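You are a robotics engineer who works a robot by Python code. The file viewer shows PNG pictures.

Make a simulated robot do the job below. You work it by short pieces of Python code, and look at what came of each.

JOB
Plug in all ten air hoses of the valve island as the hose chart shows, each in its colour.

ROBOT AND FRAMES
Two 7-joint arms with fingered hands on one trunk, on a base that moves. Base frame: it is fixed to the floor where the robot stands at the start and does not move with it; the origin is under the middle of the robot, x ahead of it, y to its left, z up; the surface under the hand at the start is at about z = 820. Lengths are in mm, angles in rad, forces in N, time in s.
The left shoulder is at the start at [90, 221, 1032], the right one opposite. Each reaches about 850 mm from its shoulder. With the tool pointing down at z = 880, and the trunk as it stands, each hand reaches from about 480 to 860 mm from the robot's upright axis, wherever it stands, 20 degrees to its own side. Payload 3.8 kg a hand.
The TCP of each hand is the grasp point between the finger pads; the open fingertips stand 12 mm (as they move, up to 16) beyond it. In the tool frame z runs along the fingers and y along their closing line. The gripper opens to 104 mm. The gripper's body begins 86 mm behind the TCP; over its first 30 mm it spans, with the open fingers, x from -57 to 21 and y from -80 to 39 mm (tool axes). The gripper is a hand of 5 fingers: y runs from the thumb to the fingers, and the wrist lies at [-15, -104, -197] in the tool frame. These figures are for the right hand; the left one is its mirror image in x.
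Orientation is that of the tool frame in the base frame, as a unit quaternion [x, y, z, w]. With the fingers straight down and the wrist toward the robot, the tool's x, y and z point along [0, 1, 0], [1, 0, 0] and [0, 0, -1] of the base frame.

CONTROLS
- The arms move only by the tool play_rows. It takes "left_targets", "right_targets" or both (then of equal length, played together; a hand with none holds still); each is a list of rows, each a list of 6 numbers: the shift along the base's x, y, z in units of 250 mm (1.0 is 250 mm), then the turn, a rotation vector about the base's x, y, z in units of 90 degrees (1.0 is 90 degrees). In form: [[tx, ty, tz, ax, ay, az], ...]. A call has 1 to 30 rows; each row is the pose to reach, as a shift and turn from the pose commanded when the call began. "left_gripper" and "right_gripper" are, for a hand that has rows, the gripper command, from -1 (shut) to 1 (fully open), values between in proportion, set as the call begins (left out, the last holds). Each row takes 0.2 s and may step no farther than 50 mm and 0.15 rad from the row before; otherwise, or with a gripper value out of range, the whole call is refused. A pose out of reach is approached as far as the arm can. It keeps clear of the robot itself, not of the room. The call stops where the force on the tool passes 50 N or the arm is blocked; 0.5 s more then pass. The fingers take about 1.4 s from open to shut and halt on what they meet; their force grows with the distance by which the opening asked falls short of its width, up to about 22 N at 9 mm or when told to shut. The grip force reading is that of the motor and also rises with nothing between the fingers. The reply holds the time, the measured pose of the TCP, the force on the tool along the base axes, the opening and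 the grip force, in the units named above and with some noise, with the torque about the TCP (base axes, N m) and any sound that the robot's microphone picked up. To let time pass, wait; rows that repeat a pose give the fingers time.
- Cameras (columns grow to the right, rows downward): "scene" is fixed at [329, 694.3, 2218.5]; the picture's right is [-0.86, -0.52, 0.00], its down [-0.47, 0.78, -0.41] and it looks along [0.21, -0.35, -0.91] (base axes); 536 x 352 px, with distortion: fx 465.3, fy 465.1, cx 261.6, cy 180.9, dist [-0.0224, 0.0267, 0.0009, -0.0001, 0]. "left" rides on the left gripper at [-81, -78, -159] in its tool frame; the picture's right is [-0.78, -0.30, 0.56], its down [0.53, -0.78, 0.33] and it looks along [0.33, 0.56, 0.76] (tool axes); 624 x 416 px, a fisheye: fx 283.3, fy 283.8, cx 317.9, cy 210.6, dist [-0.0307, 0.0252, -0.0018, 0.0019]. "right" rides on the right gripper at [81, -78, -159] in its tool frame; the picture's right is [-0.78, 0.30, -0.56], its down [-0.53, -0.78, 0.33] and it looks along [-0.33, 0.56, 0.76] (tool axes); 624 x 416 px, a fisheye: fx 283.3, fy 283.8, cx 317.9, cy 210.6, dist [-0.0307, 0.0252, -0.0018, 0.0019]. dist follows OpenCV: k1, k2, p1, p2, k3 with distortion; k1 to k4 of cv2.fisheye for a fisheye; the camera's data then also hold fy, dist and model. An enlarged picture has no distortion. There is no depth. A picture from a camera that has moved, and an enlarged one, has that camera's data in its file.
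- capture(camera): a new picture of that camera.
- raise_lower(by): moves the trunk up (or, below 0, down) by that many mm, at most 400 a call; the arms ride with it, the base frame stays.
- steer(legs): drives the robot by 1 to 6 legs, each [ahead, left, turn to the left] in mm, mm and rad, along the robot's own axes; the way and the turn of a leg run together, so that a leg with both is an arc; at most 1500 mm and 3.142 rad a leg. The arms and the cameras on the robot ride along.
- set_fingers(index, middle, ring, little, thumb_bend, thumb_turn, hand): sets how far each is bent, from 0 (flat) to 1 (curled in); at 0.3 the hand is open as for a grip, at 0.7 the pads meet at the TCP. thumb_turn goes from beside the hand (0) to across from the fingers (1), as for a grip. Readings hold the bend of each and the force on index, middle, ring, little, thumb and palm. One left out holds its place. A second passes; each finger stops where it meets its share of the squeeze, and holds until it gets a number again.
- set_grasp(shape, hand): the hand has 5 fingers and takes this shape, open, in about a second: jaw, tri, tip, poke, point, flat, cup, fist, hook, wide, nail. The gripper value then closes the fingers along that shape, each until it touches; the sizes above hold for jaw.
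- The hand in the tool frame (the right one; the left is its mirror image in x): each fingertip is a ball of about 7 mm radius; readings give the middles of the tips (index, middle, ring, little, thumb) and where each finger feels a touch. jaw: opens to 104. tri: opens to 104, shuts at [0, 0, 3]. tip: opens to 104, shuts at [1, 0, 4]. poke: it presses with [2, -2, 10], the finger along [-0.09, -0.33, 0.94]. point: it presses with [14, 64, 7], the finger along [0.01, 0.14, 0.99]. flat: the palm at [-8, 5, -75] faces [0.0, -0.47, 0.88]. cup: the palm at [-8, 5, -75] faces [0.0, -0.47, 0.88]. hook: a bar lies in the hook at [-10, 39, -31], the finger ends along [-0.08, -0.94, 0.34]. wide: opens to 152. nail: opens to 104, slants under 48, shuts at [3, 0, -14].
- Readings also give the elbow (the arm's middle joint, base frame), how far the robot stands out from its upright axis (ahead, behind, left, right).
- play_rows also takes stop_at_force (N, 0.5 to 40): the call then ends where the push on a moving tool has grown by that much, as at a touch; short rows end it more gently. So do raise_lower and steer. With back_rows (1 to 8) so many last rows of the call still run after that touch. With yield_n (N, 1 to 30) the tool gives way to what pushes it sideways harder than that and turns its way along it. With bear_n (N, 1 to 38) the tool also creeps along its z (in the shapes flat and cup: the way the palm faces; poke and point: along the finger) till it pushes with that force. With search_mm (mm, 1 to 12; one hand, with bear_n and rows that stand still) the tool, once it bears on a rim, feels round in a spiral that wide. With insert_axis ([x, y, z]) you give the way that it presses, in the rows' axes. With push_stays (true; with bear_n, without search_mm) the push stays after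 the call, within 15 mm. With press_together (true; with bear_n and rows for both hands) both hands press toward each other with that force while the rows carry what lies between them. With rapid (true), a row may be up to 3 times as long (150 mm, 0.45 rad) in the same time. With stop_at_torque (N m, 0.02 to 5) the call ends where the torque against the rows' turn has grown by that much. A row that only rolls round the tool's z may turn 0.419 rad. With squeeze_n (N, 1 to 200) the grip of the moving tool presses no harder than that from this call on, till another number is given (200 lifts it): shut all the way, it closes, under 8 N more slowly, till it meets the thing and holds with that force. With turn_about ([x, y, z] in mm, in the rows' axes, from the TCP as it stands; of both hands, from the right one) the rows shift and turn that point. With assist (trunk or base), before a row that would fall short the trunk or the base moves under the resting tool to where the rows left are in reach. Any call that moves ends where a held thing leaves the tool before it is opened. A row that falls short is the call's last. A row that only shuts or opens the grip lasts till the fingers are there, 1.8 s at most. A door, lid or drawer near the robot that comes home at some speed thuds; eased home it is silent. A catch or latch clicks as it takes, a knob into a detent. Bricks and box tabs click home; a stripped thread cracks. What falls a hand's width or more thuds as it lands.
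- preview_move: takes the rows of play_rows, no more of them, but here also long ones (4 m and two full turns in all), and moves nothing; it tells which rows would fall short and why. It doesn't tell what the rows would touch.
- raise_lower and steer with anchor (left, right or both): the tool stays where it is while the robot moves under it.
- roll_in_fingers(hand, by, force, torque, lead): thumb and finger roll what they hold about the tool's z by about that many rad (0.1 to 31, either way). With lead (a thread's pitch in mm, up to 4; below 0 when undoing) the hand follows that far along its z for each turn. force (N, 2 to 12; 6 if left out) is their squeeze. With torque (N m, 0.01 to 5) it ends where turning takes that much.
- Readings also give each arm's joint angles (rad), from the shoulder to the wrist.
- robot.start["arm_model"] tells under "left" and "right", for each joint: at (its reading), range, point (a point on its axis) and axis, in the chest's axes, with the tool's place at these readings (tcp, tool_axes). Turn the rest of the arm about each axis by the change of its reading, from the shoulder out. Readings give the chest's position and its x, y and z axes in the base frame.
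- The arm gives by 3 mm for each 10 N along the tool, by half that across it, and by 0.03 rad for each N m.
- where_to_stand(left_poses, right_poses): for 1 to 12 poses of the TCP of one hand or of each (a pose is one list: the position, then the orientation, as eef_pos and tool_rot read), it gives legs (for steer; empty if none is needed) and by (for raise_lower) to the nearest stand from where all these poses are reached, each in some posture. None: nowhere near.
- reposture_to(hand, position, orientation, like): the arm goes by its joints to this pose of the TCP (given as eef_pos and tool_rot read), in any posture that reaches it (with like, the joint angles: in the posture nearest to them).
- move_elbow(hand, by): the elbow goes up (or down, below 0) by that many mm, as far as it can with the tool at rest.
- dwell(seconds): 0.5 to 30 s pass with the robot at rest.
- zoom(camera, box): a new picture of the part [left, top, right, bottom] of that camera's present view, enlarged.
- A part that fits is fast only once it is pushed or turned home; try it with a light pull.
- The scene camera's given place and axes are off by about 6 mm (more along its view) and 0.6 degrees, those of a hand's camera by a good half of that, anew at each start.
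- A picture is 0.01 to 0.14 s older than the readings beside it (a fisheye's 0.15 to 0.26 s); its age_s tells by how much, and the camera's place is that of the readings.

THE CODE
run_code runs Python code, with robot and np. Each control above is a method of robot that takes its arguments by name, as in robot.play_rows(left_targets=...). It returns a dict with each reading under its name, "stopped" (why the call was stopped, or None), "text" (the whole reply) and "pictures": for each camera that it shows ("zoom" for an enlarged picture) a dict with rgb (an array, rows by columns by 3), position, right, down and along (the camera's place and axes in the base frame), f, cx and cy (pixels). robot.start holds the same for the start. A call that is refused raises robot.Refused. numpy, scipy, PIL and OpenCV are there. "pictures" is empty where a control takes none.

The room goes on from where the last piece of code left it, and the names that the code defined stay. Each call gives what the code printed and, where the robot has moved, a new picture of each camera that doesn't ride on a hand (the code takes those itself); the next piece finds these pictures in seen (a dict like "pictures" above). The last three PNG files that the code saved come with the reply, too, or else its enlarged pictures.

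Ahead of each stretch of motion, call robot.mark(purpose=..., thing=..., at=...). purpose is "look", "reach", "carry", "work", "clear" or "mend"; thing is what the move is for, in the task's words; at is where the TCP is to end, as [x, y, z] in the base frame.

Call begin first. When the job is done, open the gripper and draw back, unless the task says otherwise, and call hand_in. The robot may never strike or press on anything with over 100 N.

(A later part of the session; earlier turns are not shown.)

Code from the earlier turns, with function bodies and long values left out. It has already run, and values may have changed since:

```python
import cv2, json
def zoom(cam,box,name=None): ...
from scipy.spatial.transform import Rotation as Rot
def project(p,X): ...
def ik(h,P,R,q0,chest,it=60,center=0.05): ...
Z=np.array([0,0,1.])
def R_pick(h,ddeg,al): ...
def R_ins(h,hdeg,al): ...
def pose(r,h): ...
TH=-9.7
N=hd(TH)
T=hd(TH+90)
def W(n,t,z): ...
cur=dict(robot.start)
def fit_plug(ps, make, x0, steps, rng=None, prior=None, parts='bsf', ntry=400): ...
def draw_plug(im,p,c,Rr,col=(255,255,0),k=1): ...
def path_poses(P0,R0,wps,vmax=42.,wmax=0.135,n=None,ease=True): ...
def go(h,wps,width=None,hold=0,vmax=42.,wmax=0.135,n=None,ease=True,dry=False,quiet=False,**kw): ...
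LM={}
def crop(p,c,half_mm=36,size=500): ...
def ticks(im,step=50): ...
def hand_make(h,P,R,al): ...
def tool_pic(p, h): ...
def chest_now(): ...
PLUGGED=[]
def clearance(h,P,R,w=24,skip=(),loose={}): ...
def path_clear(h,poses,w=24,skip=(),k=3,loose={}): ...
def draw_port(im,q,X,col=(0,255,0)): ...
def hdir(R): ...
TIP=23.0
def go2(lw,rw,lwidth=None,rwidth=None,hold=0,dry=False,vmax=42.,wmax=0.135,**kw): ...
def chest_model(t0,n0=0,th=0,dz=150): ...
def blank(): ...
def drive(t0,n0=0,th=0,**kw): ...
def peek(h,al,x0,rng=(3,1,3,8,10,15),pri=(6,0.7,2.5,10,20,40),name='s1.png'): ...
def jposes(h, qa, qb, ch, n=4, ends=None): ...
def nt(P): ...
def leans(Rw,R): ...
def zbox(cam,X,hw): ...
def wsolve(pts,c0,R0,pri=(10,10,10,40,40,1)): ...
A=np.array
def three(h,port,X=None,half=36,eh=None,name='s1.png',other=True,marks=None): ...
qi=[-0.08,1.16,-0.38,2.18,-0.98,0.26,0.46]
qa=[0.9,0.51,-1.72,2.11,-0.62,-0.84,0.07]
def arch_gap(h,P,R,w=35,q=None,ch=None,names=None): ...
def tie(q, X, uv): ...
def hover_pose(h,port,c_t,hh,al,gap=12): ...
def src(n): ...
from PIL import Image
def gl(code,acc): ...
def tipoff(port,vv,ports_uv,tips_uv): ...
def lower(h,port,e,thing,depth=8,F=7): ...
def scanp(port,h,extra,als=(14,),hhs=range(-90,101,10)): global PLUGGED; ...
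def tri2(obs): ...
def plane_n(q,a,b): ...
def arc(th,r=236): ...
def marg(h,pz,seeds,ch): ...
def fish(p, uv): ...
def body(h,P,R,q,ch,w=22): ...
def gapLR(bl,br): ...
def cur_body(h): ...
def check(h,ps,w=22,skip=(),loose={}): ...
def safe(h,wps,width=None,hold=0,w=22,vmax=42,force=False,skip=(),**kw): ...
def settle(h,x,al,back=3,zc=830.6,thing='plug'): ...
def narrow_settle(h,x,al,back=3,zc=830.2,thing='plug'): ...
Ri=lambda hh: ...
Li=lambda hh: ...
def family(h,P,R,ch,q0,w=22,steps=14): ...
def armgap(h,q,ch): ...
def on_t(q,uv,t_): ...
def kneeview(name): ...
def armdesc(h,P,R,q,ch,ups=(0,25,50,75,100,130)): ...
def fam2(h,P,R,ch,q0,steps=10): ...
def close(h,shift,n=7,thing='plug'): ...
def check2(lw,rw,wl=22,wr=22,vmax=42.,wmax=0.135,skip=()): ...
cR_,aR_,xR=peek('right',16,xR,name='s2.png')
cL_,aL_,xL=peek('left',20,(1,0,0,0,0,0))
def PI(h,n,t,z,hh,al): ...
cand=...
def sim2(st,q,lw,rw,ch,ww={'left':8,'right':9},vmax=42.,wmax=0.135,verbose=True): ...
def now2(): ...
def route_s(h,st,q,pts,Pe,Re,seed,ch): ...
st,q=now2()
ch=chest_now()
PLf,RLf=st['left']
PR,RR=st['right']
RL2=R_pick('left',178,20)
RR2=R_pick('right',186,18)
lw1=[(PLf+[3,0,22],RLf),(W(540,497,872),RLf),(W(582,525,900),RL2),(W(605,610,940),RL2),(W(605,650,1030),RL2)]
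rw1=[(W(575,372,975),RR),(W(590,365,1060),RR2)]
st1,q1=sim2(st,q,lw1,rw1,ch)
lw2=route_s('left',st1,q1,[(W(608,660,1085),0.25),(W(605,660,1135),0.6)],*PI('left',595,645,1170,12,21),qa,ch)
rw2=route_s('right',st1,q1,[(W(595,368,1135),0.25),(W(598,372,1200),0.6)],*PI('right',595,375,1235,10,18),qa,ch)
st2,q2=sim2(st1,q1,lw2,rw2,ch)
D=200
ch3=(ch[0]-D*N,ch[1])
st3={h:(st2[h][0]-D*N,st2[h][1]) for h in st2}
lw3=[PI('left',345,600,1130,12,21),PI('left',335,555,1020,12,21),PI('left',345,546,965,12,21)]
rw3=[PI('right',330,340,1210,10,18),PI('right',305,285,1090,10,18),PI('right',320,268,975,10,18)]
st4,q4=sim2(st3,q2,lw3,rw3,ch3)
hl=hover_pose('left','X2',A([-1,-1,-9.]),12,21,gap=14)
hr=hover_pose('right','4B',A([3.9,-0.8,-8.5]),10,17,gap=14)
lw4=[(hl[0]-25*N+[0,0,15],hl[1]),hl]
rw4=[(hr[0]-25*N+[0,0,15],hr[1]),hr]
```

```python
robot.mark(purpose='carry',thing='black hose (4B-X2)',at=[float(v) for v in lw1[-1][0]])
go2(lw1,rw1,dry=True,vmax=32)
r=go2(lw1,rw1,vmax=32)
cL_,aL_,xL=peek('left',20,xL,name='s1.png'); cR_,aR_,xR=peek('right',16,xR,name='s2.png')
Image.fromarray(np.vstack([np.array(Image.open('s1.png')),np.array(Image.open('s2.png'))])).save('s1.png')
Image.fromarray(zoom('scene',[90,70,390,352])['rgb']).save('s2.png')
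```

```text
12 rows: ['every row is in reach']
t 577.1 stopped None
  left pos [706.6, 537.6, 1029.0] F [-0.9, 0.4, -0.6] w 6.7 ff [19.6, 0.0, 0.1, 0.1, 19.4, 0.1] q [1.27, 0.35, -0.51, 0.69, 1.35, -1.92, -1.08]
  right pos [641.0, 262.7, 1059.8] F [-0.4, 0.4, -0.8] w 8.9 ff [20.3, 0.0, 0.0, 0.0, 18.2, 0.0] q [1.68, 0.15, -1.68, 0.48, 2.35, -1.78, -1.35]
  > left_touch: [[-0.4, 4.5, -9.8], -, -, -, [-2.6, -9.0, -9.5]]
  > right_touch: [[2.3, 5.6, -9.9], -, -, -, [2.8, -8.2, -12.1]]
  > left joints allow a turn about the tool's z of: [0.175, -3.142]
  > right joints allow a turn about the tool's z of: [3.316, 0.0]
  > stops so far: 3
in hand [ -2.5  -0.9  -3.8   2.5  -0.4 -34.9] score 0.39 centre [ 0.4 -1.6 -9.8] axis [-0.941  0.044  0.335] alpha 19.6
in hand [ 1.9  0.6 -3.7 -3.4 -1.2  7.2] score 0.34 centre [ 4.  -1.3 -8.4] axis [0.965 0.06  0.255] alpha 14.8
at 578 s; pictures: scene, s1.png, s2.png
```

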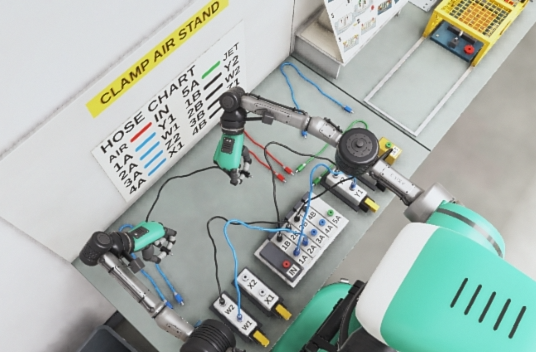

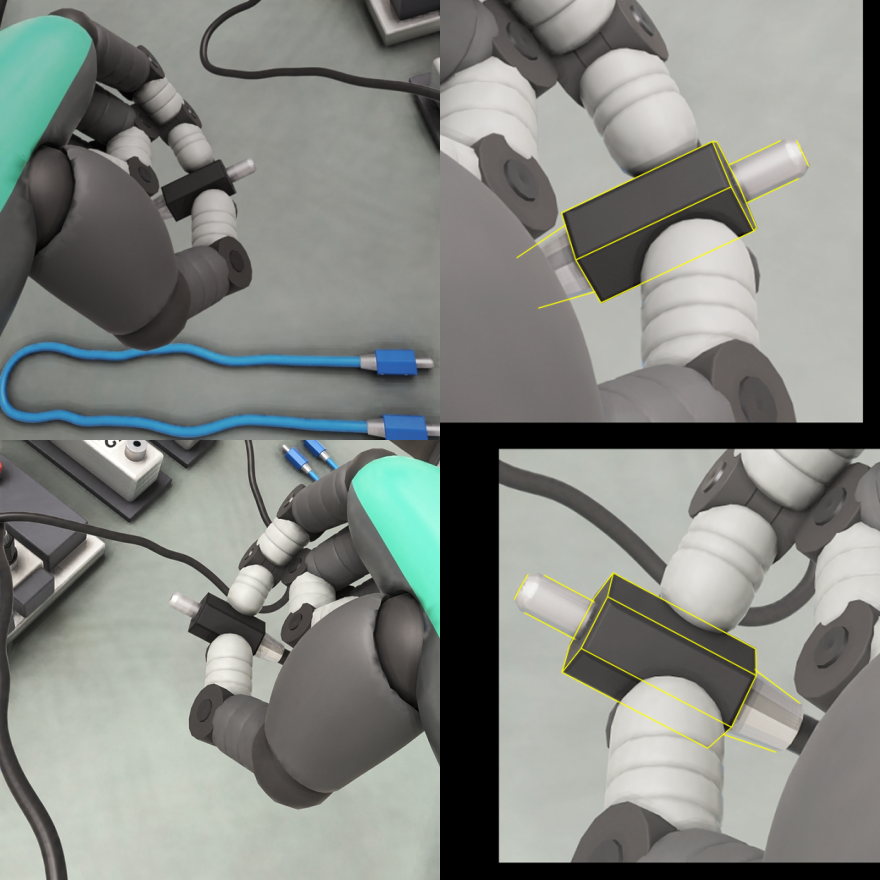

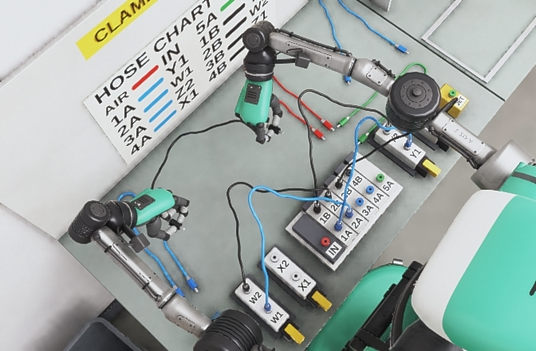

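```python
st1,q1=now2(); ch=chest_now()
lw2=route_s('left',st1,q1,[(W(608,660,1085),0.25),(W(605,660,1135),0.6)],*PI('left',595,645,1170,12,20),qa,ch)
rw2=route_s('right',st1,q1,[(W(595,368,1135),0.25),(W(598,372,1200),0.6)],*PI('right',595,375,1235,10,17),qa,ch)
sim2(st1,q1,lw2,rw2,ch); go2(lw2,rw2,dry=True)
robot.mark(purpose='carry',thing='black hose (4B-X2)',at=[float(v) for v in rw2[-1][0]])
r=go2(lw2,rw2)
Image.fromarray(zoom('scene',[90,70,390,352])['rgb']).save('s2.png')
```

```text
left end [ 1.48  1.35 -1.36  2.24  0.73 -0.55 -0.45] 0 0.27
right end [ 1.82  1.09 -1.56  2.09  1.29 -0.39 -0.93] 0 0.42
16 rows; hands (174, 'palm', 'idx', 8)
  left margin 0.14 q [ 1.06  1.3  -0.9   2.24  0.78 -0.62 -0.59] fixed [(159.8, 'wall', 'flange', 0)] arches [(120, 'B2', 'cam', [444, 557, 1059], 10), (142, 'K1', 'idx', [492, 591, 969], 0), (277, 'K3', 'cam', [444, 389, 997], 10)]
  right margin 0.30 q [ 1.78  1.09 -1.51  2.09  1.29 -0.41 -0.94] fixed [(142.5, 'wall', 'flange', 0)] arches [(27, 'B3', 'cam', [443, 268, 1153], 15), (57, 'K4', 'arm', [368, 158, 1153], 0), (85, 'K3', 'thumb', [598, 272, 1028], 0)]
16 rows: ['every row is in reach']
t 581.9 stopped None
  left pos [695.0, 536.6, 1169.3] F [0.1, -0.1, -0.4] w 6.3 ff [20.5, 0.0, 0.1, 0.1, 20.4, 0.0] q [0.64, 1.12, -0.43, 2.24, 0.83, -0.77, -0.82]
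  right pos [651.0, 268.3, 1234.6] F [0.1, -0.4, -0.3] w 9.4 ff [8.7, 0.0, 0.0, 0.1, 7.7, 0.0] q [2.07, 1.07, -1.84, 2.09, 1.29, -0.28, -0.84]
  > left_touch: [[-1.6, 4.8, -12.0], -, -, -, [-3.1, -8.0, -14.1]]
  > right_touch: [[0.4, 4.7, -10.0], -, -, -, [2.0, -9.1, -11.8]]
  > left joints allow a turn about the tool's z of: [3.84, -1.396]
  > right joints allow a turn about the tool's z of: [0.0, -3.84]
  > stops so far: 3
at 583 s; pictures: scene, s2.png
```

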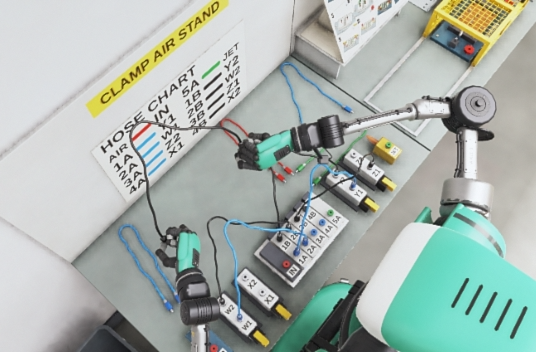

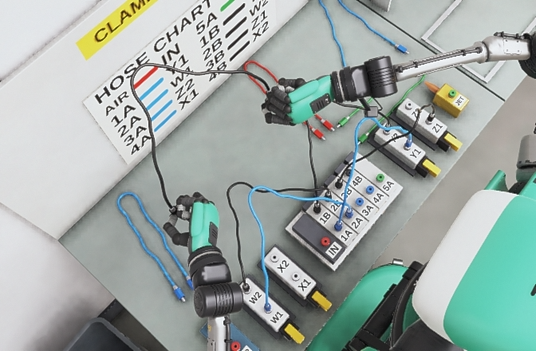

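```python
def peek2():
    global cL_,aL_,xL,cR_,aR_,xR
    cL_,aL_,xL=peek('left',AL['left'],xL,rng=(3,1,3,8,14,15),name='s1.png'); cR_,aR_,xR=peek('right',AL['right'],xR,rng=(3,1,3,8,14,15),name='s2.png')
    Image.fromarray(np.vstack([np.array(Image.open('s1.png')),np.array(Image.open('s2.png'))])).save('s1.png')
    import os; os.remove('s2.png')
AL={'left':20,'right':16}
peek2()
```

```text
in hand [ -2.5  -0.2  -4.5   2.9  -2.6 -32. ] score 0.37 centre [ 0.6 -0.9 -9.2] axis [-0.953  0.051  0.298] alpha 17.3
in hand [ 1.1  0.4 -6.4 -0.6 -7.3 -3.3] score 0.38 centre [ 2.5 -1.1 -6. ] axis [0.988 0.01  0.152] alpha 8.7
at 589 s; pictures: s1.png
```

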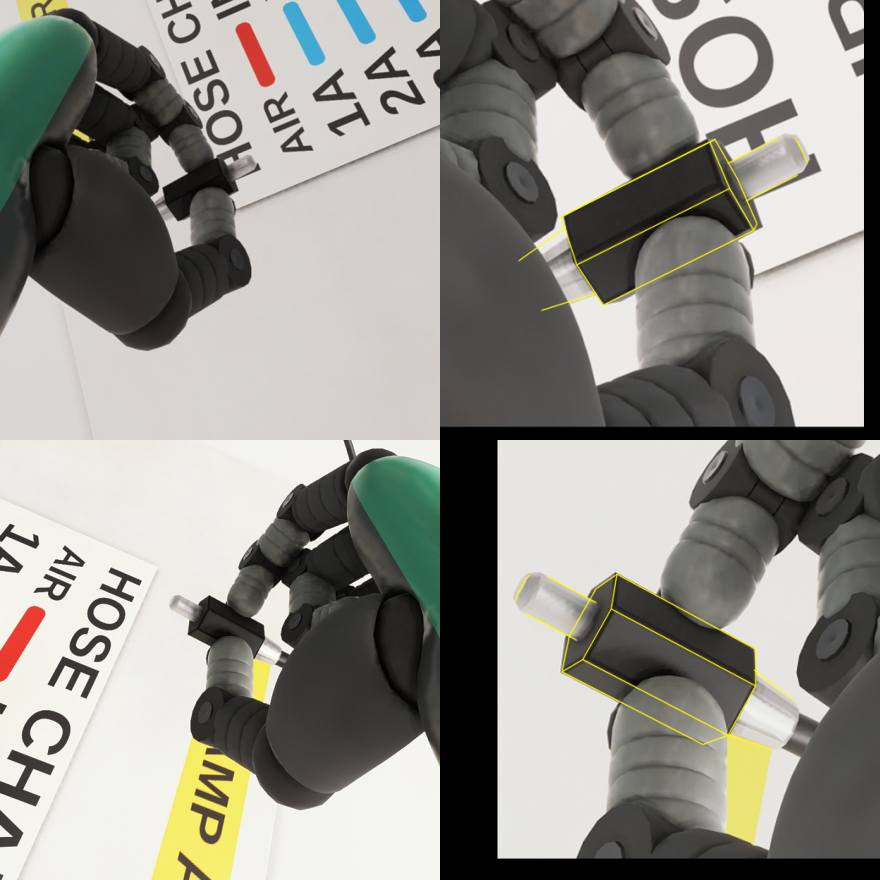

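```python
st2,q2=now2(); ch=chest_now(); D=225; ch3=(ch[0]-D*N,ch[1]); st3={h:(st2[h][0]-D*N,st2[h][1]) for h in st2}
def stage3():
    return ([PI('left',350,600,1140,12,8),PI('left',338,558,1050,12,6),PI('left',345,546,1000,12,8)],
            [PI('right',335,345,1205,10,2),PI('right',315,290,1100,10,-2),PI('right',325,268,1005,10,0)])
lw3,rw3=stage3(); st4,q4=sim2(st3,q2,lw3,rw3,ch3)
blank()
```

```text
9 rows; hands (171, 'curl', 'idx', 2)
  left margin 0.16 q [ 0.15  0.65 -0.59  2.15 -0.25 -0.49 -0.65] fixed [(94.8, 'hW1', 'thumb', 8)] arches [(73, 'B2', 'thumb', [391, 614, 990], 8), (131, 'K1', 'thumb', [442, 631, 961], 8), (133, 'B3', 'idx', [374, 381, 945], 8)]
  right margin 0.19 q [-0.09  0.94 -0.24  2.03 -0.59  0.32 -0.15] fixed [(83.4, 'Yarm', 'cam', 8)] arches [(70, 'K4', 'thumb', [370, 211, 1097], 5), (96, 'B3', 'thumb', [406, 315, 1119], 3), (104, 'B2', 'idx', [377, 356, 949], 8)]
at 589 s; pictures: b.png
```

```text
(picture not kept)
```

```python
robot.mark(purpose='carry',thing='black hose (4B-X2)',at=[float(v) for v in rw3[-1][0]])
drive(446,46-225)
r=go2(lw3,rw3,vmax=36)
pk={h:zoom(h,[262,212,352,302] if h=='left' else [284,212,374,302]) for h in ('left','right')}
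Image.fromarray(zoom('scene',[150,100,420,352])['rgb']).save('s2.png')
Image.fromarray(np.hstack([cv2.resize(pk[h]['rgb'],(440,440)) for h in pk])).save('s1.png')
```

```text
t 591.8 stopped None
  left pos [475.5, 575.1, 1167.5] F [-0.2, -0.4, -0.4] w 5.7 ff [20.5, 0.0, 0.0, 0.0, 20.8, 0.0] q [0.64, 1.12, -0.43, 2.24, 0.83, -0.77, -0.82]
  right pos [432.7, 305.3, 1232.2] F [1.1, 0.0, 0.8] w 9.0 ff [9.2, 0.0, 0.0, 0.0, 8.5, 0.0] q [2.07, 1.07, -1.84, 2.09, 1.29, -0.28, -0.84]
  > left_touch: [[-2.2, 4.2, -13.2], -, -, -, [-4.5, -9.5, -13.3]]
  > right_touch: [[-0.6, 5.8, -9.6], -, -, -, [2.4, -8.0, -10.4]]
  > stops so far: 3
base n,t,th -174.7 446.1 0.02
t 595.6 stopped None
  left pos [427.9, 481.3, 1001.6] F [-0.1, 0.4, -0.6] w 5.4 ff [21.1, 0.1, 0.0, 0.1, 21.3, 0.0] q [0.13, 0.65, -0.58, 2.17, -0.24, -0.49, -0.68]
  right pos [361.4, 210.1, 1006.0] F [-0.2, -0.4, -0.4] w 9.5 ff [8.5, 0.0, 0.0, 0.0, 8.2, 0.0] q [-0.13, 0.92, -0.2, 2.04, -0.68, 0.33, -0.09]
  > left_touch: [[-2.0, 2.5, -10.5], -, -, -, [-3.7, -10.4, -12.6]]
  > right_touch: [[1.0, 5.8, -10.3], -, -, -, [3.4, -7.5, -9.7]]
  > left joints allow a turn about the tool's z of: [3.316, -0.698]
  > right joints allow a turn about the tool's z of: [2.094, -0.349]
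  > stops so far: 3
at 596 s; pictures: scene, s2.png, s1.png
```

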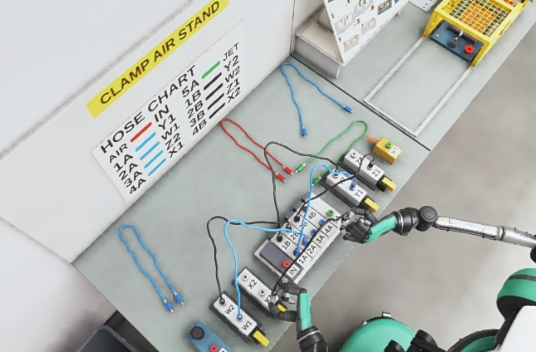

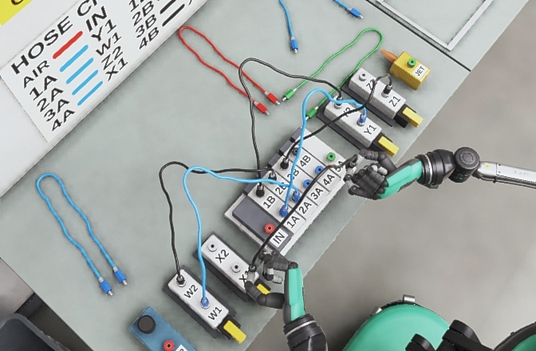

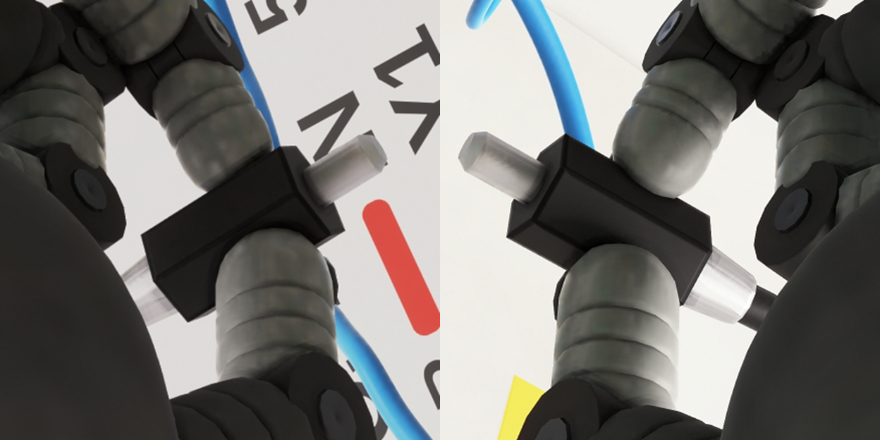

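```python
def grab(): return {h:zoom(h,[262,212,352,302] if h=='left' else [284,212,374,302]) for h in ('left','right')}
def fitpic(h,p,al,x0,rng=(3,1,3,8,14,15),pri=(6,0.7,2.5,10,20,40),ntry=800):
    q=tool_pic(p,h); make=hand_make(h,np.zeros(3),np.eye(3),al); x0=np.array(x0,float)
    prior=lambda x:0.004*(((x-x0*[1,0,1,0,1,0])/np.array(pri))**2).sum()
    x,s=fit_plug([q],make,x0,[1,.5,1,3,3,5],rng=rng,prior=prior,ntry=ntry); c,Rr=make(x)
    cq=crop(q,c,32,520); im=(255*(cq['rgb']/255.)**0.55).astype(np.uint8); draw_plug(im,cq,c,Rr)
    print(h,x.round(1),'score %.2f'%s,'centre',c.round(1),'axis',Rr[:,0].round(3),'alpha %.1f'%np.degrees(np.arcsin(Rr[2,0])))
    return c,Rr[:,0],x,im
def fit2(pk):
    global cL_,aL_,xL,cR_,aR_,xR
    cL_,aL_,xL,i1=fitpic('left',pk['left'],AL['left'],xL); cR_,aR_,xR,i2=fitpic('right',pk['right'],AL['right'],xR)
    Image.fromarray(np.hstack([i1,i2])).save('s1.png')
fit2(pk)
```

```text
left [ -1.2  -1.4  -3.8   4.8  -8.2 -32.6] score 0.36 centre [-0.8 -2.1 -9.4] axis [-0.976  0.082  0.203] alpha 11.7
right [ 1.8  0.3 -5.  -1.7 -7.8 -2.1] score 0.44 centre [ 3.6 -1.  -7.2] axis [0.989 0.03  0.143] alpha 8.2
at 596 s; pictures: s1.png
```

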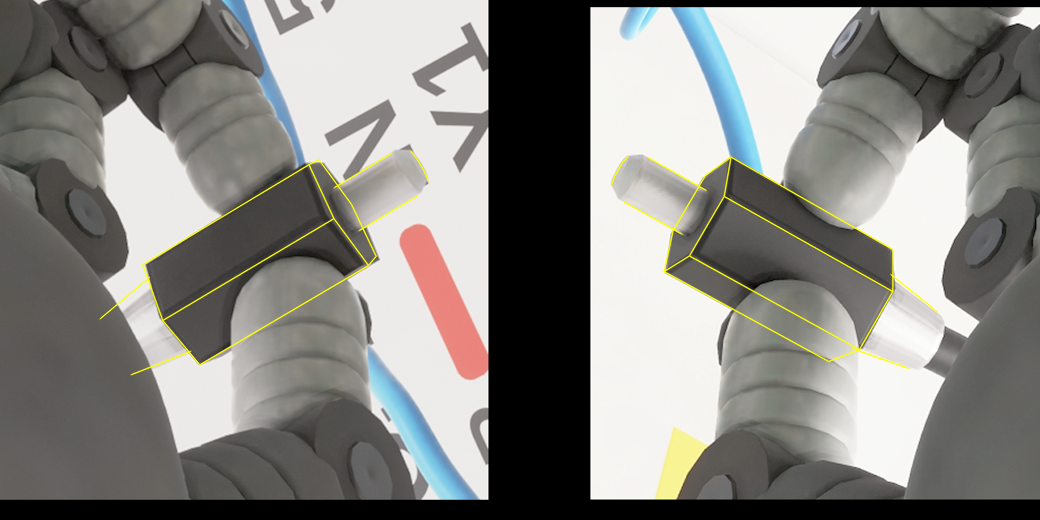

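```python
lw=[PI('left',400,546,965,12,10),PI('left',438,546,945,12,12)]
rw=[PI('right',380,264,975,10,6),PI('right',436,266,950,10,10)]
check2(lw,rw,6,9,vmax=28)
blank()
```

```text
7 rows; hands (186, 'idx', 'idx', 5)
  left margin 0.38 fixed [(26.6, 'Xarm', 'cam', 6), (30.9, 'Warm', 'cam', 6)] arches [(27, 'B2', 'thumb', [381, 626, 967], 6), (58, 'K1', 'thumb', [439, 634, 955], 6), (94, 'K3', 'idx', [431, 397, 955], 6)]
  right margin 0.51 fixed [(16.1, 'Yarm', 'cam', 6), (22.5, 'Yblk', 'cam', 6)] arches [(7, 'K4', 'curl', [412, 267, 1008], 6), (43, 'B3', 'flange', [383, 131, 989], 6), (47, 'B2', 'idx', [375, 354, 943], 5)]
7 rows: ['every row is in reach']
at 596 s; pictures: scene, b.png
```

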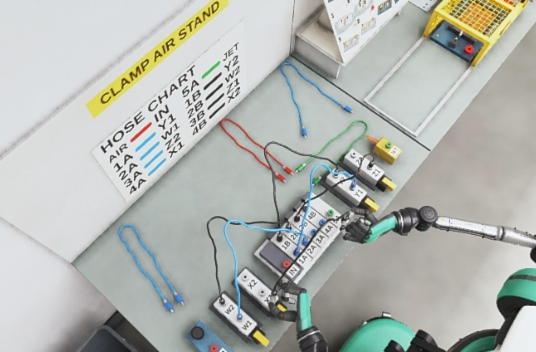

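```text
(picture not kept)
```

```python
robot.mark(purpose='carry',thing='black hose (4B-X2)',at=[float(v) for v in rw[-1][0]])
go2(lw,rw,vmax=28)
pk=grab(); sc=zoom('scene',[190,130,400,340]); wr=robot.capture(camera='right')['pictures']['right']
Image.fromarray(np.hstack([cv2.resize(sc['rgb'],(624,624)),cv2.resize(wr['rgb'],(936,624))])).save('s2.png')
fit2(pk)
```

```text
t 597.6 stopped None
  left pos [524.8, 464.2, 946.2] F [0.5, 0.8, -0.1] w 5.4 ff [21.2, 0.0, 0.1, 0.0, 21.3, 0.0] q [0.42, 0.54, -0.7, 1.71, -0.12, -0.32, -0.68]
  right pos [474.5, 189.3, 952.3] F [-0.7, -0.3, 0.1] w 8.8 ff [8.8, 0.0, 0.0, 0.1, 8.7, 0.0] q [0.47, 0.83, -0.65, 1.55, -0.78, 0.41, 0.16]
  > left_touch: [[-1.7, 3.6, -10.9], -, -, -, [-4.2, -10.0, -13.2]]
  > right_touch: [[2.9, 5.9, -10.4], -, -, -, [2.1, -7.8, -10.1]]
  > left joints allow a turn about the tool's z of: [3.84, -1.222]
  > right joints allow a turn about the tool's z of: [2.269, -3.142]
  > stops so far: 3
left [ -1.3  -1.5  -4.3   2.7 -10.9 -38.8] score 0.42 centre [-0.5 -2.2 -8.9] axis [-0.987  0.046  0.157] alpha 9.0
right [ 2.4  0.4 -4.7 -3.7 -5.3  0.8] score 0.45 centre [ 4.2 -1.1 -7.4] axis [0.981 0.064 0.184] alpha 10.6
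at 600 s; pictures: scene, s2.png, s1.png
```

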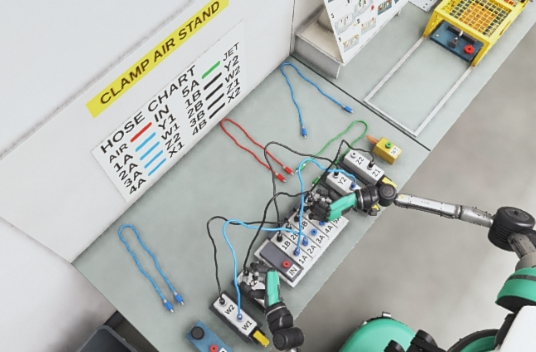

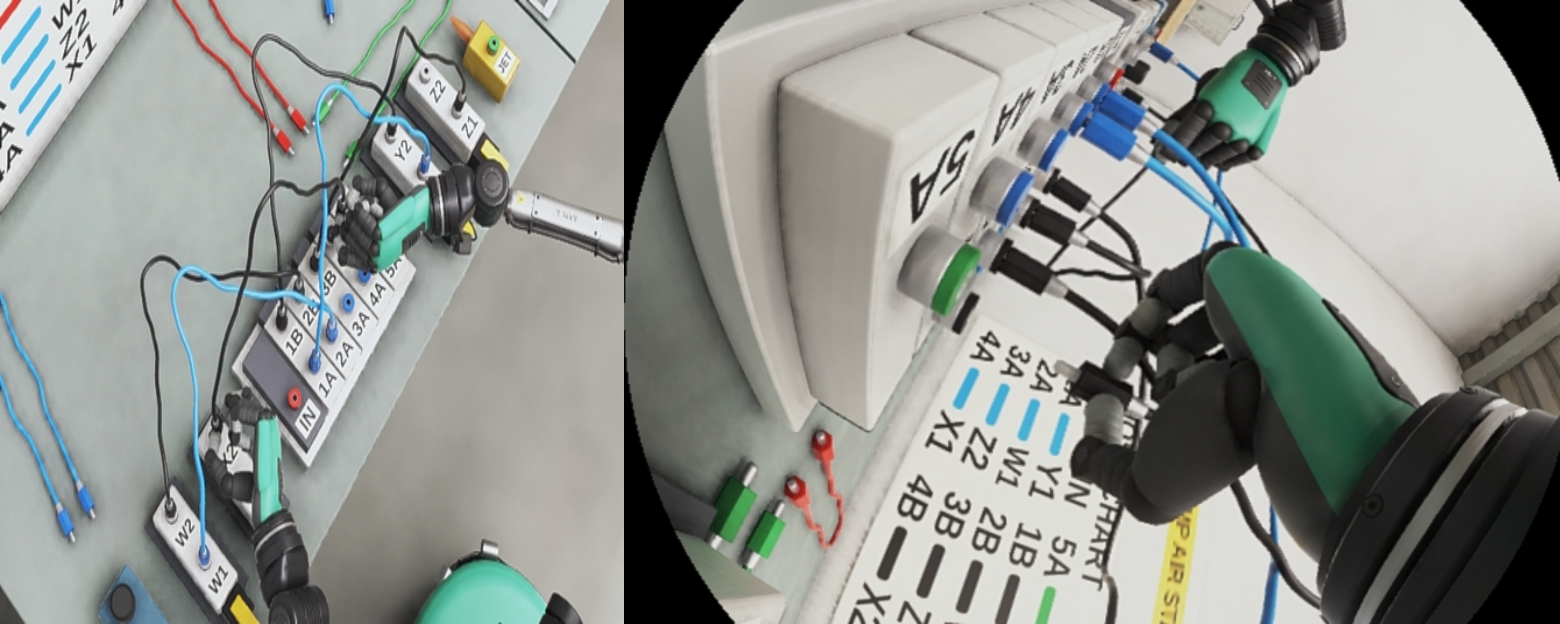

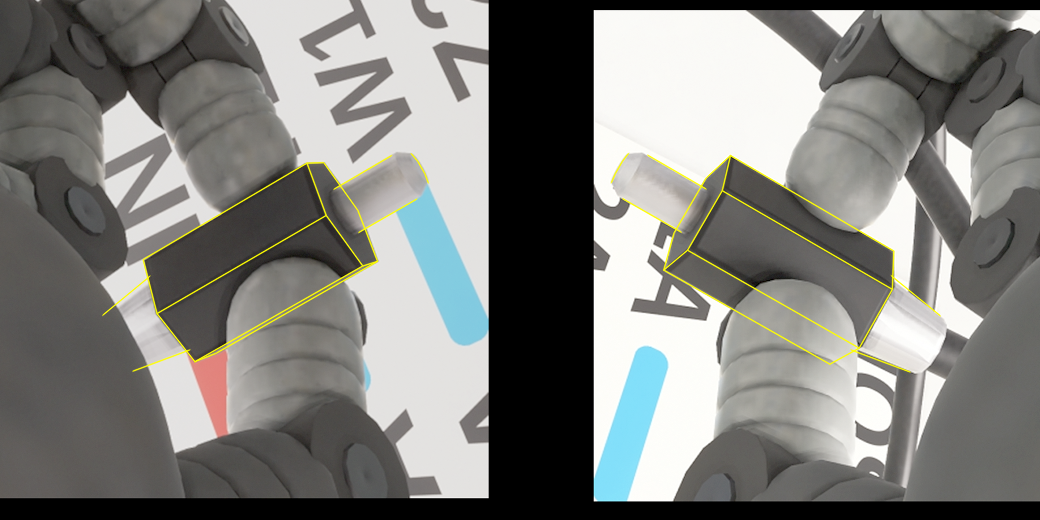

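```python
def scan2(port,h,c_,als,hhs,gap=-11,ws=(22,8)):
    for al in als:
        row=[]
        for hh in hhs:
            Pi,Ri=hover_pose(h,port,A(c_),hh,al,gap=gap); cs=sorted(sum([clearance(h,Pi,Ri,w,skip=(port,))[:2] for w in ws],[]))
            c=cs[0]; row.append('%d:%.1f(%s/%s)'%(hh,c[0],c[1],c[2]))
        print(port,al,' '.join(row))
print(PLUGGED)
scan2('4B','right',[4.2,-1.1,-7.4],(9,12,15,18),(3,6,8,10,12))
scan2('4B','right',[4.2,-1.1,-7.4],(9,12,15,18),(3,6,8,10,12),ws=(8,))
scan2('X2','left',[-0.5,-2.2,-8.9],(8,11,14),(6,9,12,15))
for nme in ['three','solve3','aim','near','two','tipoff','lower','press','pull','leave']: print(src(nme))
blank()
```

```text
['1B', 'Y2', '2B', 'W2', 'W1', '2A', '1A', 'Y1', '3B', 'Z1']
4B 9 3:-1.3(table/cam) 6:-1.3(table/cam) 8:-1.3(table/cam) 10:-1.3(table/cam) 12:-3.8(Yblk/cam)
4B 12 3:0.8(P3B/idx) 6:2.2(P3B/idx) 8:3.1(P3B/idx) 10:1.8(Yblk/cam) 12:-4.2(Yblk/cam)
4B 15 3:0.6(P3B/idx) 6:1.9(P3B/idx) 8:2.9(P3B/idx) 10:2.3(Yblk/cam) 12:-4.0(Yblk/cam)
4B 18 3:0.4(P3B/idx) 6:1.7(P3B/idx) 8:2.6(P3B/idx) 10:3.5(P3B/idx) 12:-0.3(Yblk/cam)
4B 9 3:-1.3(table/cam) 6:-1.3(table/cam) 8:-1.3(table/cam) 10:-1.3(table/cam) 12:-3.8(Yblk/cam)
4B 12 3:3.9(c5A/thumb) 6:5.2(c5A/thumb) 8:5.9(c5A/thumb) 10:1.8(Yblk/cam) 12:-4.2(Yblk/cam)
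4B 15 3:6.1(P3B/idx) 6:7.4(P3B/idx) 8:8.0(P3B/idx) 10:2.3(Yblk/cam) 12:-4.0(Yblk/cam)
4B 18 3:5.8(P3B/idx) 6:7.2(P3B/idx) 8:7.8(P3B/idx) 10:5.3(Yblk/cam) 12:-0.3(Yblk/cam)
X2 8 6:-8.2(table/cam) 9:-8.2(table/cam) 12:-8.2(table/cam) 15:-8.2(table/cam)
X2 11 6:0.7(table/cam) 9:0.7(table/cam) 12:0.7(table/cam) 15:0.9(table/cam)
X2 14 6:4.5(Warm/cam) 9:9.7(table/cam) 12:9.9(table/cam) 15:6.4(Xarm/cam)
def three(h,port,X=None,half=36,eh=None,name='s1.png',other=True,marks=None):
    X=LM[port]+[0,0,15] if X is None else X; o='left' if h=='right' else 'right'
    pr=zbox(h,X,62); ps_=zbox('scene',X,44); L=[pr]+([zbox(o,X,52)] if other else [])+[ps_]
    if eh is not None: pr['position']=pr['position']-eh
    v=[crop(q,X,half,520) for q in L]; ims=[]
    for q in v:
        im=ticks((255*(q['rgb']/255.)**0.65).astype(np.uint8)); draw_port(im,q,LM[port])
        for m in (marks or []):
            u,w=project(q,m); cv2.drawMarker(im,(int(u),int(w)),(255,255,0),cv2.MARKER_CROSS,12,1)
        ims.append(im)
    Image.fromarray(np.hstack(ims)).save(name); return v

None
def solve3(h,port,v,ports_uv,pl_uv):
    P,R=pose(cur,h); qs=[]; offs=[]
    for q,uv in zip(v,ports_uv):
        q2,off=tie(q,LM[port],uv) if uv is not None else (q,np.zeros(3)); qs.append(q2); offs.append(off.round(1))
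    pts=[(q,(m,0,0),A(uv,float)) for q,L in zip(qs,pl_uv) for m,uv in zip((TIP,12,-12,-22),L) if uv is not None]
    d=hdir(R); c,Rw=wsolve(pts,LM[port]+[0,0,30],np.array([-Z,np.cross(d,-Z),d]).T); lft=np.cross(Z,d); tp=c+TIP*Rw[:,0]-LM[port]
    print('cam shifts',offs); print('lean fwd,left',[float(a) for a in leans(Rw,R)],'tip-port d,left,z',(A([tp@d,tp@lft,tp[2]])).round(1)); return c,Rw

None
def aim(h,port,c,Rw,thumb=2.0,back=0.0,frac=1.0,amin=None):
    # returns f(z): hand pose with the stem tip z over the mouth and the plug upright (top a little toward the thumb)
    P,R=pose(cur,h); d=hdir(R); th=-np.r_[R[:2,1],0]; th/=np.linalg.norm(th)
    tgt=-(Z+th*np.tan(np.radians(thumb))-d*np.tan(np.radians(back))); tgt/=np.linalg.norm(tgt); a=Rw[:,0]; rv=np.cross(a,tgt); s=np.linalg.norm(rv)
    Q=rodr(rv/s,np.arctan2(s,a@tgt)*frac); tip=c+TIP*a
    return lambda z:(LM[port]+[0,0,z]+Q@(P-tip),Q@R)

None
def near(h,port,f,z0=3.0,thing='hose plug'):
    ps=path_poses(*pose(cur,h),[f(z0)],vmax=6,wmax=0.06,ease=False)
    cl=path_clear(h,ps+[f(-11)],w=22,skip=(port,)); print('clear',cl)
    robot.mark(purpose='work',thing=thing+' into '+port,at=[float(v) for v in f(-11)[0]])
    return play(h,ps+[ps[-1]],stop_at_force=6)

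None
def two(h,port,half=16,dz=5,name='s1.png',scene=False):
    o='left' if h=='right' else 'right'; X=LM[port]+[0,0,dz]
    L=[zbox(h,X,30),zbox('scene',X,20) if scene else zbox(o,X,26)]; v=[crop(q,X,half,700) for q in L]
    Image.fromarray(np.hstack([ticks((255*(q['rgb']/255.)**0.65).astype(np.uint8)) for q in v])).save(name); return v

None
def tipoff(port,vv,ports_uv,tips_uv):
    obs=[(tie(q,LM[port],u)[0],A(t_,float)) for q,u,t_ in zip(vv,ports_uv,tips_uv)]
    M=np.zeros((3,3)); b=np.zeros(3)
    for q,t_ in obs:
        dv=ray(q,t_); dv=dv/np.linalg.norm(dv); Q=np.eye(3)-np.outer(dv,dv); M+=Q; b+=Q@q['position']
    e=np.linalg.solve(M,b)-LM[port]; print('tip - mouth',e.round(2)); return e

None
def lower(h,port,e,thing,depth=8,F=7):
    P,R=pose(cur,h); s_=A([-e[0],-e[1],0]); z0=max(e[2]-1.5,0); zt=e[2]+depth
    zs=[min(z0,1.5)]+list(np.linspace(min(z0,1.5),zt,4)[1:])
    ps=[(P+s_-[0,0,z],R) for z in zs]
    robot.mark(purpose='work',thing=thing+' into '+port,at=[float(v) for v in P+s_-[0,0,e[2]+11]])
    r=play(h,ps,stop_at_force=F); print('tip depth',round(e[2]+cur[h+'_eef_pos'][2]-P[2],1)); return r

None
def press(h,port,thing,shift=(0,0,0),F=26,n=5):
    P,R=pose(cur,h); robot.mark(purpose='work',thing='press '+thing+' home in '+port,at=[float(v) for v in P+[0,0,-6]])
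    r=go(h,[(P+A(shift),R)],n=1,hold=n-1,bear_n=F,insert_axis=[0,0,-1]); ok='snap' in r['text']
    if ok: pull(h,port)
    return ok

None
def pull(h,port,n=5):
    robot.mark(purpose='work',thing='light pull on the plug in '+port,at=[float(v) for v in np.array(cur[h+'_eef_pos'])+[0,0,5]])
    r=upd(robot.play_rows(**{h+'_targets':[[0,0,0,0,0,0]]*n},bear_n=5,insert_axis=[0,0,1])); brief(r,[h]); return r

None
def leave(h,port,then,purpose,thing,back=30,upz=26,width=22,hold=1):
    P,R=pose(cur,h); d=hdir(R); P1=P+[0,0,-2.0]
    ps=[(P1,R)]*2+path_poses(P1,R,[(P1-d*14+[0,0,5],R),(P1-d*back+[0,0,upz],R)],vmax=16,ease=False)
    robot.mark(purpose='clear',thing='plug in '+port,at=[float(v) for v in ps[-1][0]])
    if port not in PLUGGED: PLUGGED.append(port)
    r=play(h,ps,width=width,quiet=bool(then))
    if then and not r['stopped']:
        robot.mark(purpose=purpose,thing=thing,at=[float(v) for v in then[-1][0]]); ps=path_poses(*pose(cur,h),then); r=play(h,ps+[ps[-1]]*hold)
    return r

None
at 600 s; pictures: b.png
```

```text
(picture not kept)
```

```python
hr=hover_pose('right','4B',A([4.2,-1.1,-7.4]),8,13,gap=12)
robot.mark(purpose='carry',thing='black hose into 4B',at=[float(v) for v in hr[0]])
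r=go('right',[hr],vmax=16,hold=1,stop_at_force=8)
v3=three('right','4B',LM['4B']+[0,0,22],half=38)
```

```text
t 602.3 stopped None
  right pos [481.1, 192.6, 919.6] F [-0.5, 0.6, -0.7] w 9.3 ff [8.8, 0.0, 0.0, 0.1, 7.6, 0.0] q [0.51, 0.79, -0.72, 1.49, -0.8, 0.37, 0.2]
  > left_touch: [[-2.3, 3.5, -10.6], -, -, -, [-4.2, -10.0, -13.0]]
  > right_touch: [[1.3, 6.0, -8.5], -, -, -, [2.9, -7.7, -10.9]]
  > right joints allow a turn about the tool's z of: [2.094, -3.316]
  > stops so far: 3
at 603 s; pictures: scene, s1.png
```

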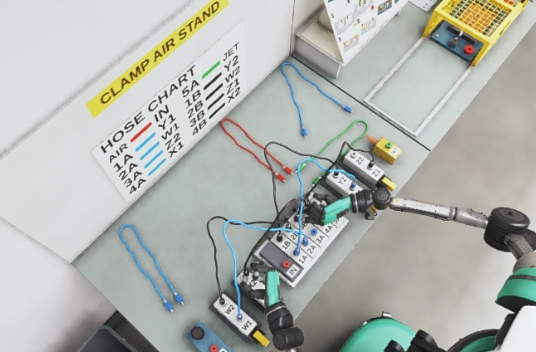

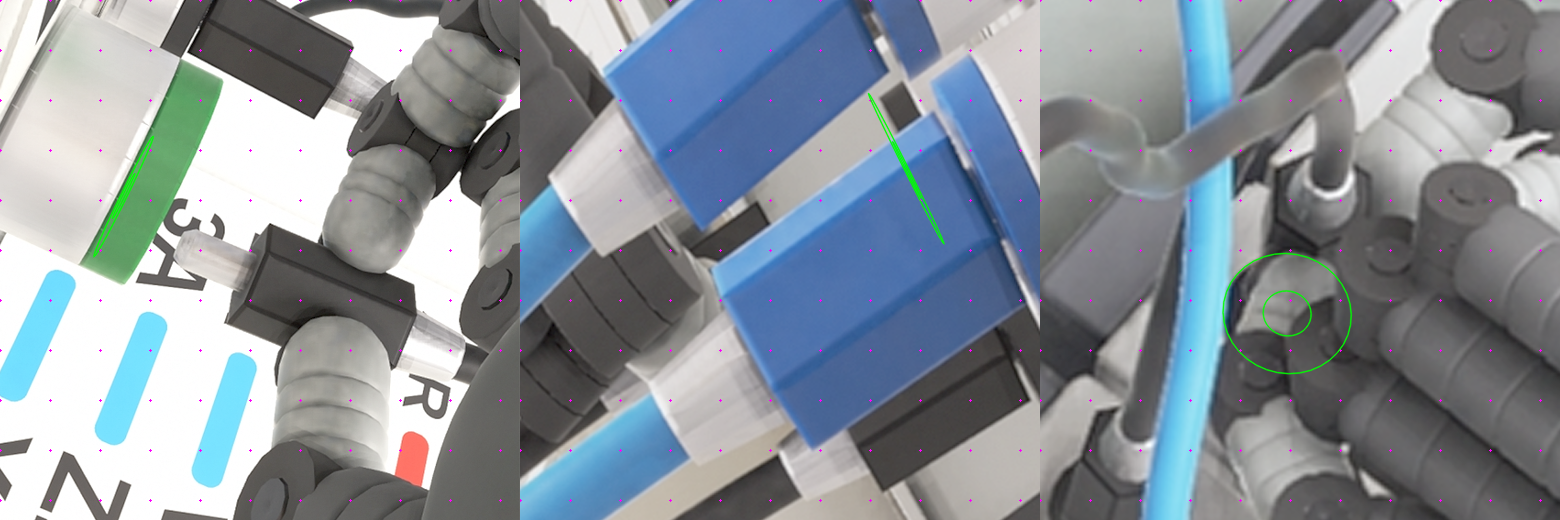

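```python
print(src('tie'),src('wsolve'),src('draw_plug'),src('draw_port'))
pa=zbox('right',LM['4B']+T*25+[0,0,15],95); pb=zbox('scene',LM['4B']+T*20+[0,0,35],26)
va=crop(pa,LM['4B']+T*25+[0,0,15],62,900); vb=crop(pb,LM['4B']+T*20+[0,0,35],42,900)
Rv=np.array([-Z,np.cross(N,-Z),N]).T
def drawall(q,gam=0.65):
    im=ticks((255*(q['rgb']/255.)**gam).astype(np.uint8))
    for p_ in ['5A','4A','3A','2A','1A','3B','2B','1B','4B']:
        if p_ in PLUGGED:
            for m in (12,-12,-22):
                u,w=project(q,LM[p_]+[0,0,12-m]); cv2.drawMarker(im,(int(u),int(w)),(255,255,0),cv2.MARKER_CROSS,12,1)
        else: draw_port(im,q,LM[p_])
    return im
Image.fromarray(np.hstack([drawall(va),drawall(vb)])).save('s1.png')
```

```text
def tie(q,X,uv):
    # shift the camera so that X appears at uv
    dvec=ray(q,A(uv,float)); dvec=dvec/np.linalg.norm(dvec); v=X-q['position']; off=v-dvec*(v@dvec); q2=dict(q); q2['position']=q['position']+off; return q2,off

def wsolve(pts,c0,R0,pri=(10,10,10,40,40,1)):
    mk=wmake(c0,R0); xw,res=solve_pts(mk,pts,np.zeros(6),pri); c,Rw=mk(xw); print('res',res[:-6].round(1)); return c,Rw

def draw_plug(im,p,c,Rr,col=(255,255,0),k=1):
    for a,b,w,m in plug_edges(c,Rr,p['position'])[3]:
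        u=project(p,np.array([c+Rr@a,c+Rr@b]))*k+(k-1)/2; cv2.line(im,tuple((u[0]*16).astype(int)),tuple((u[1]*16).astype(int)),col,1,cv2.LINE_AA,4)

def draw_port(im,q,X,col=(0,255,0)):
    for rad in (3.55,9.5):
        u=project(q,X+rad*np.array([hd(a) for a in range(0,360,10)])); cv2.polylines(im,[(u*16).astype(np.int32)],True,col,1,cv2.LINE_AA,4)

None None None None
at 603 s; pictures: s1.png
```

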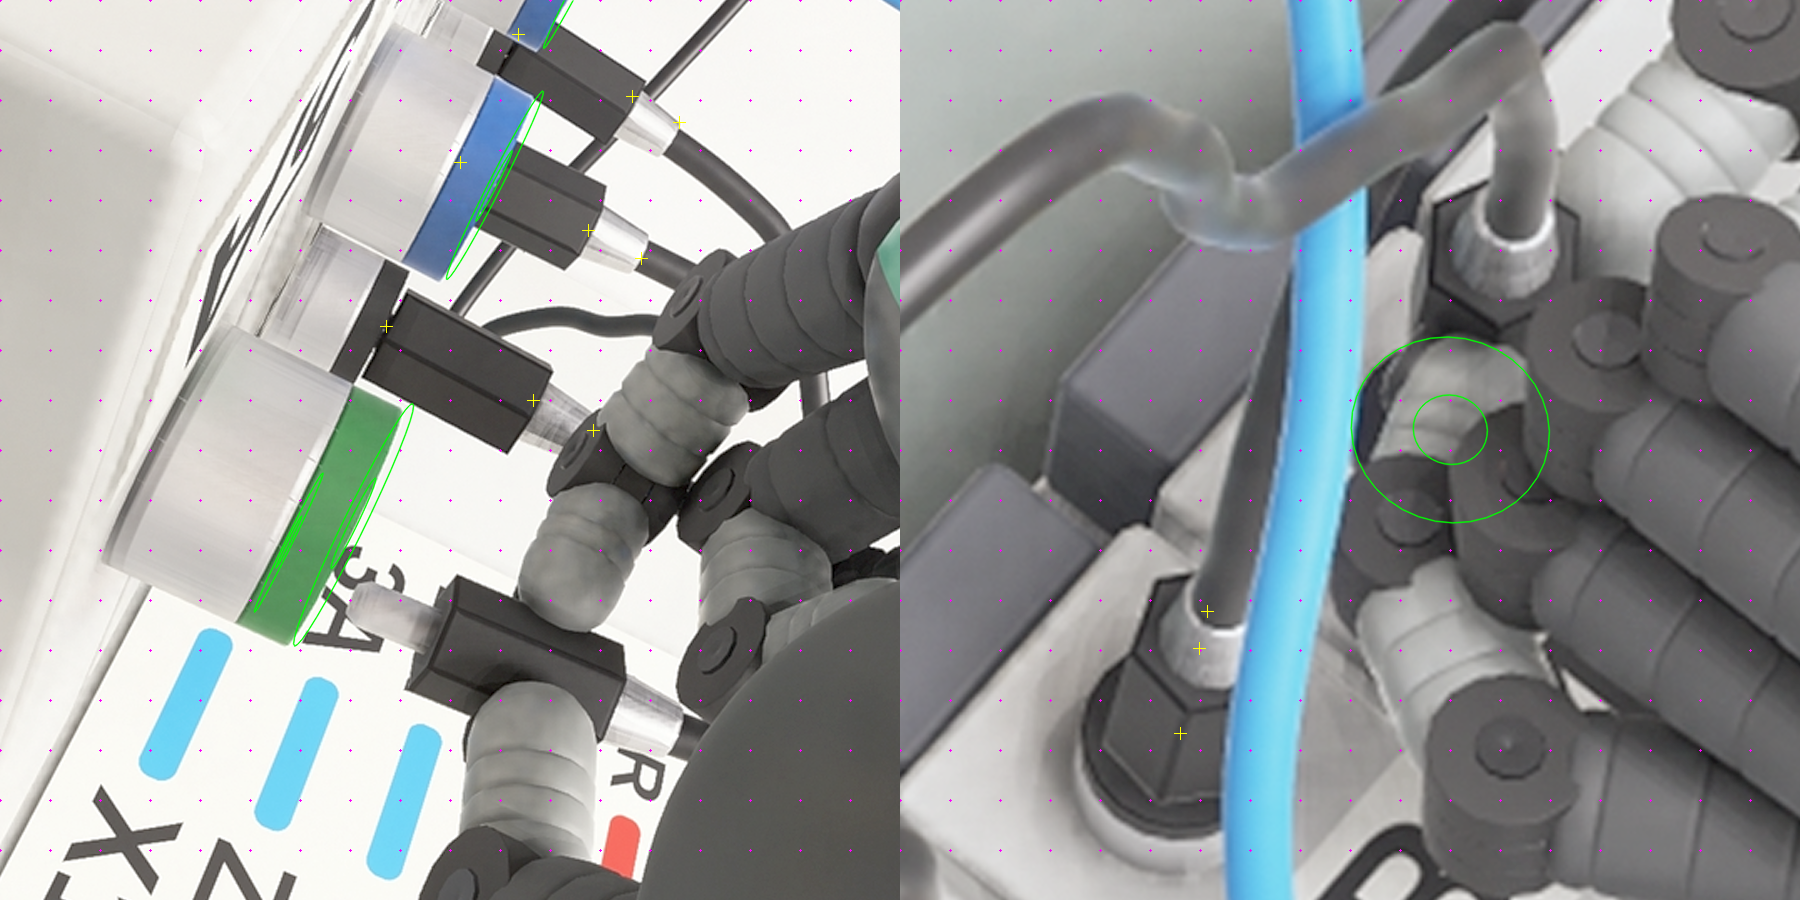

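```python
from scipy.optimize import least_squares
def pnp(q,L,sig_t=3.0,sig_r=0.006):
    def mk(x):
        q2=dict(q); Q=Rot.from_rotvec(x[3:]).as_matrix(); q2['position']=q['position']+x[:3]
        for k in ('right','down','along'): q2[k]=Q@A(q[k])
        return q2
    def res(x):
        q2=mk(x); return np.r_[np.concatenate([(project(q2,X)-A(uv,float))/s for X,uv,s in L]),x[:3]/sig_t,x[3:]/sig_r]
    s=least_squares(res,np.zeros(6),x_scale=[1,1,1,.003,.003,.003]); print('pnp shift n,t,z',nt(s.x[:3]*10),'/10 rot',np.degrees(s.x[3:]).round(2),'res',res(s.x)[:-6].round(1)); return mk(s.x)
def edges(q,X,rad):
    v=X-q['position']; s=np.cross(Z,v); s/=np.linalg.norm(s); return X+rad*s,X-rad*s
a5=edges(va,LM['5A'],9.5); a4=edges(va,LM['4A'],9.5); print([project(va,x).round() for x in a5+a4])
va2=pnp(va,[(LM['5A'],(346,528),2.5),(LM['4A'],(487,189.5),2.5),(LM['3B'],(381,328),2.5),(LM['2B']+[0,0,24],(586,227.5),8),(LM['1B']+[0,0,1],(514,45),5)])
vb2,off=tie(vb,LM['3B'],(280,745)); print(off)
pts=[(va2,(TIP,0,0),A([350,600.])),(va2,(12,0,0),A([433,632.])),(va2,(-12,0,0),A([612,700.])),(va2,(-22,0,0),A([676,734.])),(vb2,(-22,0,0),A([615,212.])),(vb2,(-12,0,0),A([604,250.]))]
P,R=pose(cur,'right'); d=hdir(R); cw,Rw=wsolve(pts,LM['4B']+[0,0,35],np.array([-Z,np.cross(d,-Z),d]).T); lft=np.cross(Z,d); tp=cw+TIP*Rw[:,0]-LM['4B']
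print('lean fwd,left',leans(Rw,R),'tip-port d,left,z',A([tp@d,tp@lft,tp[2]]).round(1))
sh=va2['position']-va['position']; print('in tool',(R.T@(cw-P-sh)).round(1),(R.T@Rw[:,0]).round(3),np.degrees(np.arcsin((R.T@Rw[:,0])[2])))
blank()
```

```text
[array([411., 403.]), array([293., 645.]), array([542.,  91.]), array([446., 278.])]
pnp shift n,t,z [-4, 2, 1] /10 rot [ 0.11 -0.06  0.09] res [ 0.  -0.2 -0.1  0.1 -0.1  0.4 -0.3  0.7  0.8 -1.1]
[ 0.48821979 -0.92542343  0.37106254]
res [ 1.8  0.1  0.7  0.8 -2.3  2.6 -0.6  1.2  0.3  2.1 -0.7  1.3]
lean fwd,left (np.float64(-2.8), np.float64(0.6)) tip-port d,left,z [ 1.6 -1.9 11.2]
in tool [ 3.8 -2.8 -8.3] [ 0.961 -0.011  0.276] 16.00049363960314
at 603 s; pictures: b.png
```

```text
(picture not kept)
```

```python
cR_,aR_,xR,im=fitpic('right',pa,16,xR,ntry=1500)
cw2=P+R@cR_+sh; a2=R@aR_; Q=Rot.from_rotvec(np.radians([0.11,-0.06,0.09])).as_matrix(); cw2=va2['position']+Q@(P+R@cR_-va['position']); a2=Q@a2
tp=cw2+TIP*a2-LM['4B']; print('own cam only: tip d,left,z',A([tp@d,tp@lft,tp[2]]).round(1),'lean fwd,left',np.degrees([-a2@d,-a2@lft]).round(1))
print('scene would see cone top at',project(vb2,cw2-22*a2).round(),'hex top',project(vb2,cw2-12*a2).round())
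print(nt(va['position']))
Image.fromarray(im).save('s1.png')
```

```text
right [ 2.5  0.8 -4.9  2.  -1.7  0.6] score 0.43 centre [ 4.3 -1.5 -7.1] axis [ 0.969 -0.035  0.246] alpha 14.3
own cam only: tip d,left,z [ 1.8 -0.8 10.8] lean fwd,left [-1.1  1.8]
scene would see cone top at [591. 229.] hex top [581. 264.]
[286, 169, 876]
at 603 s; pictures: s1.png
```

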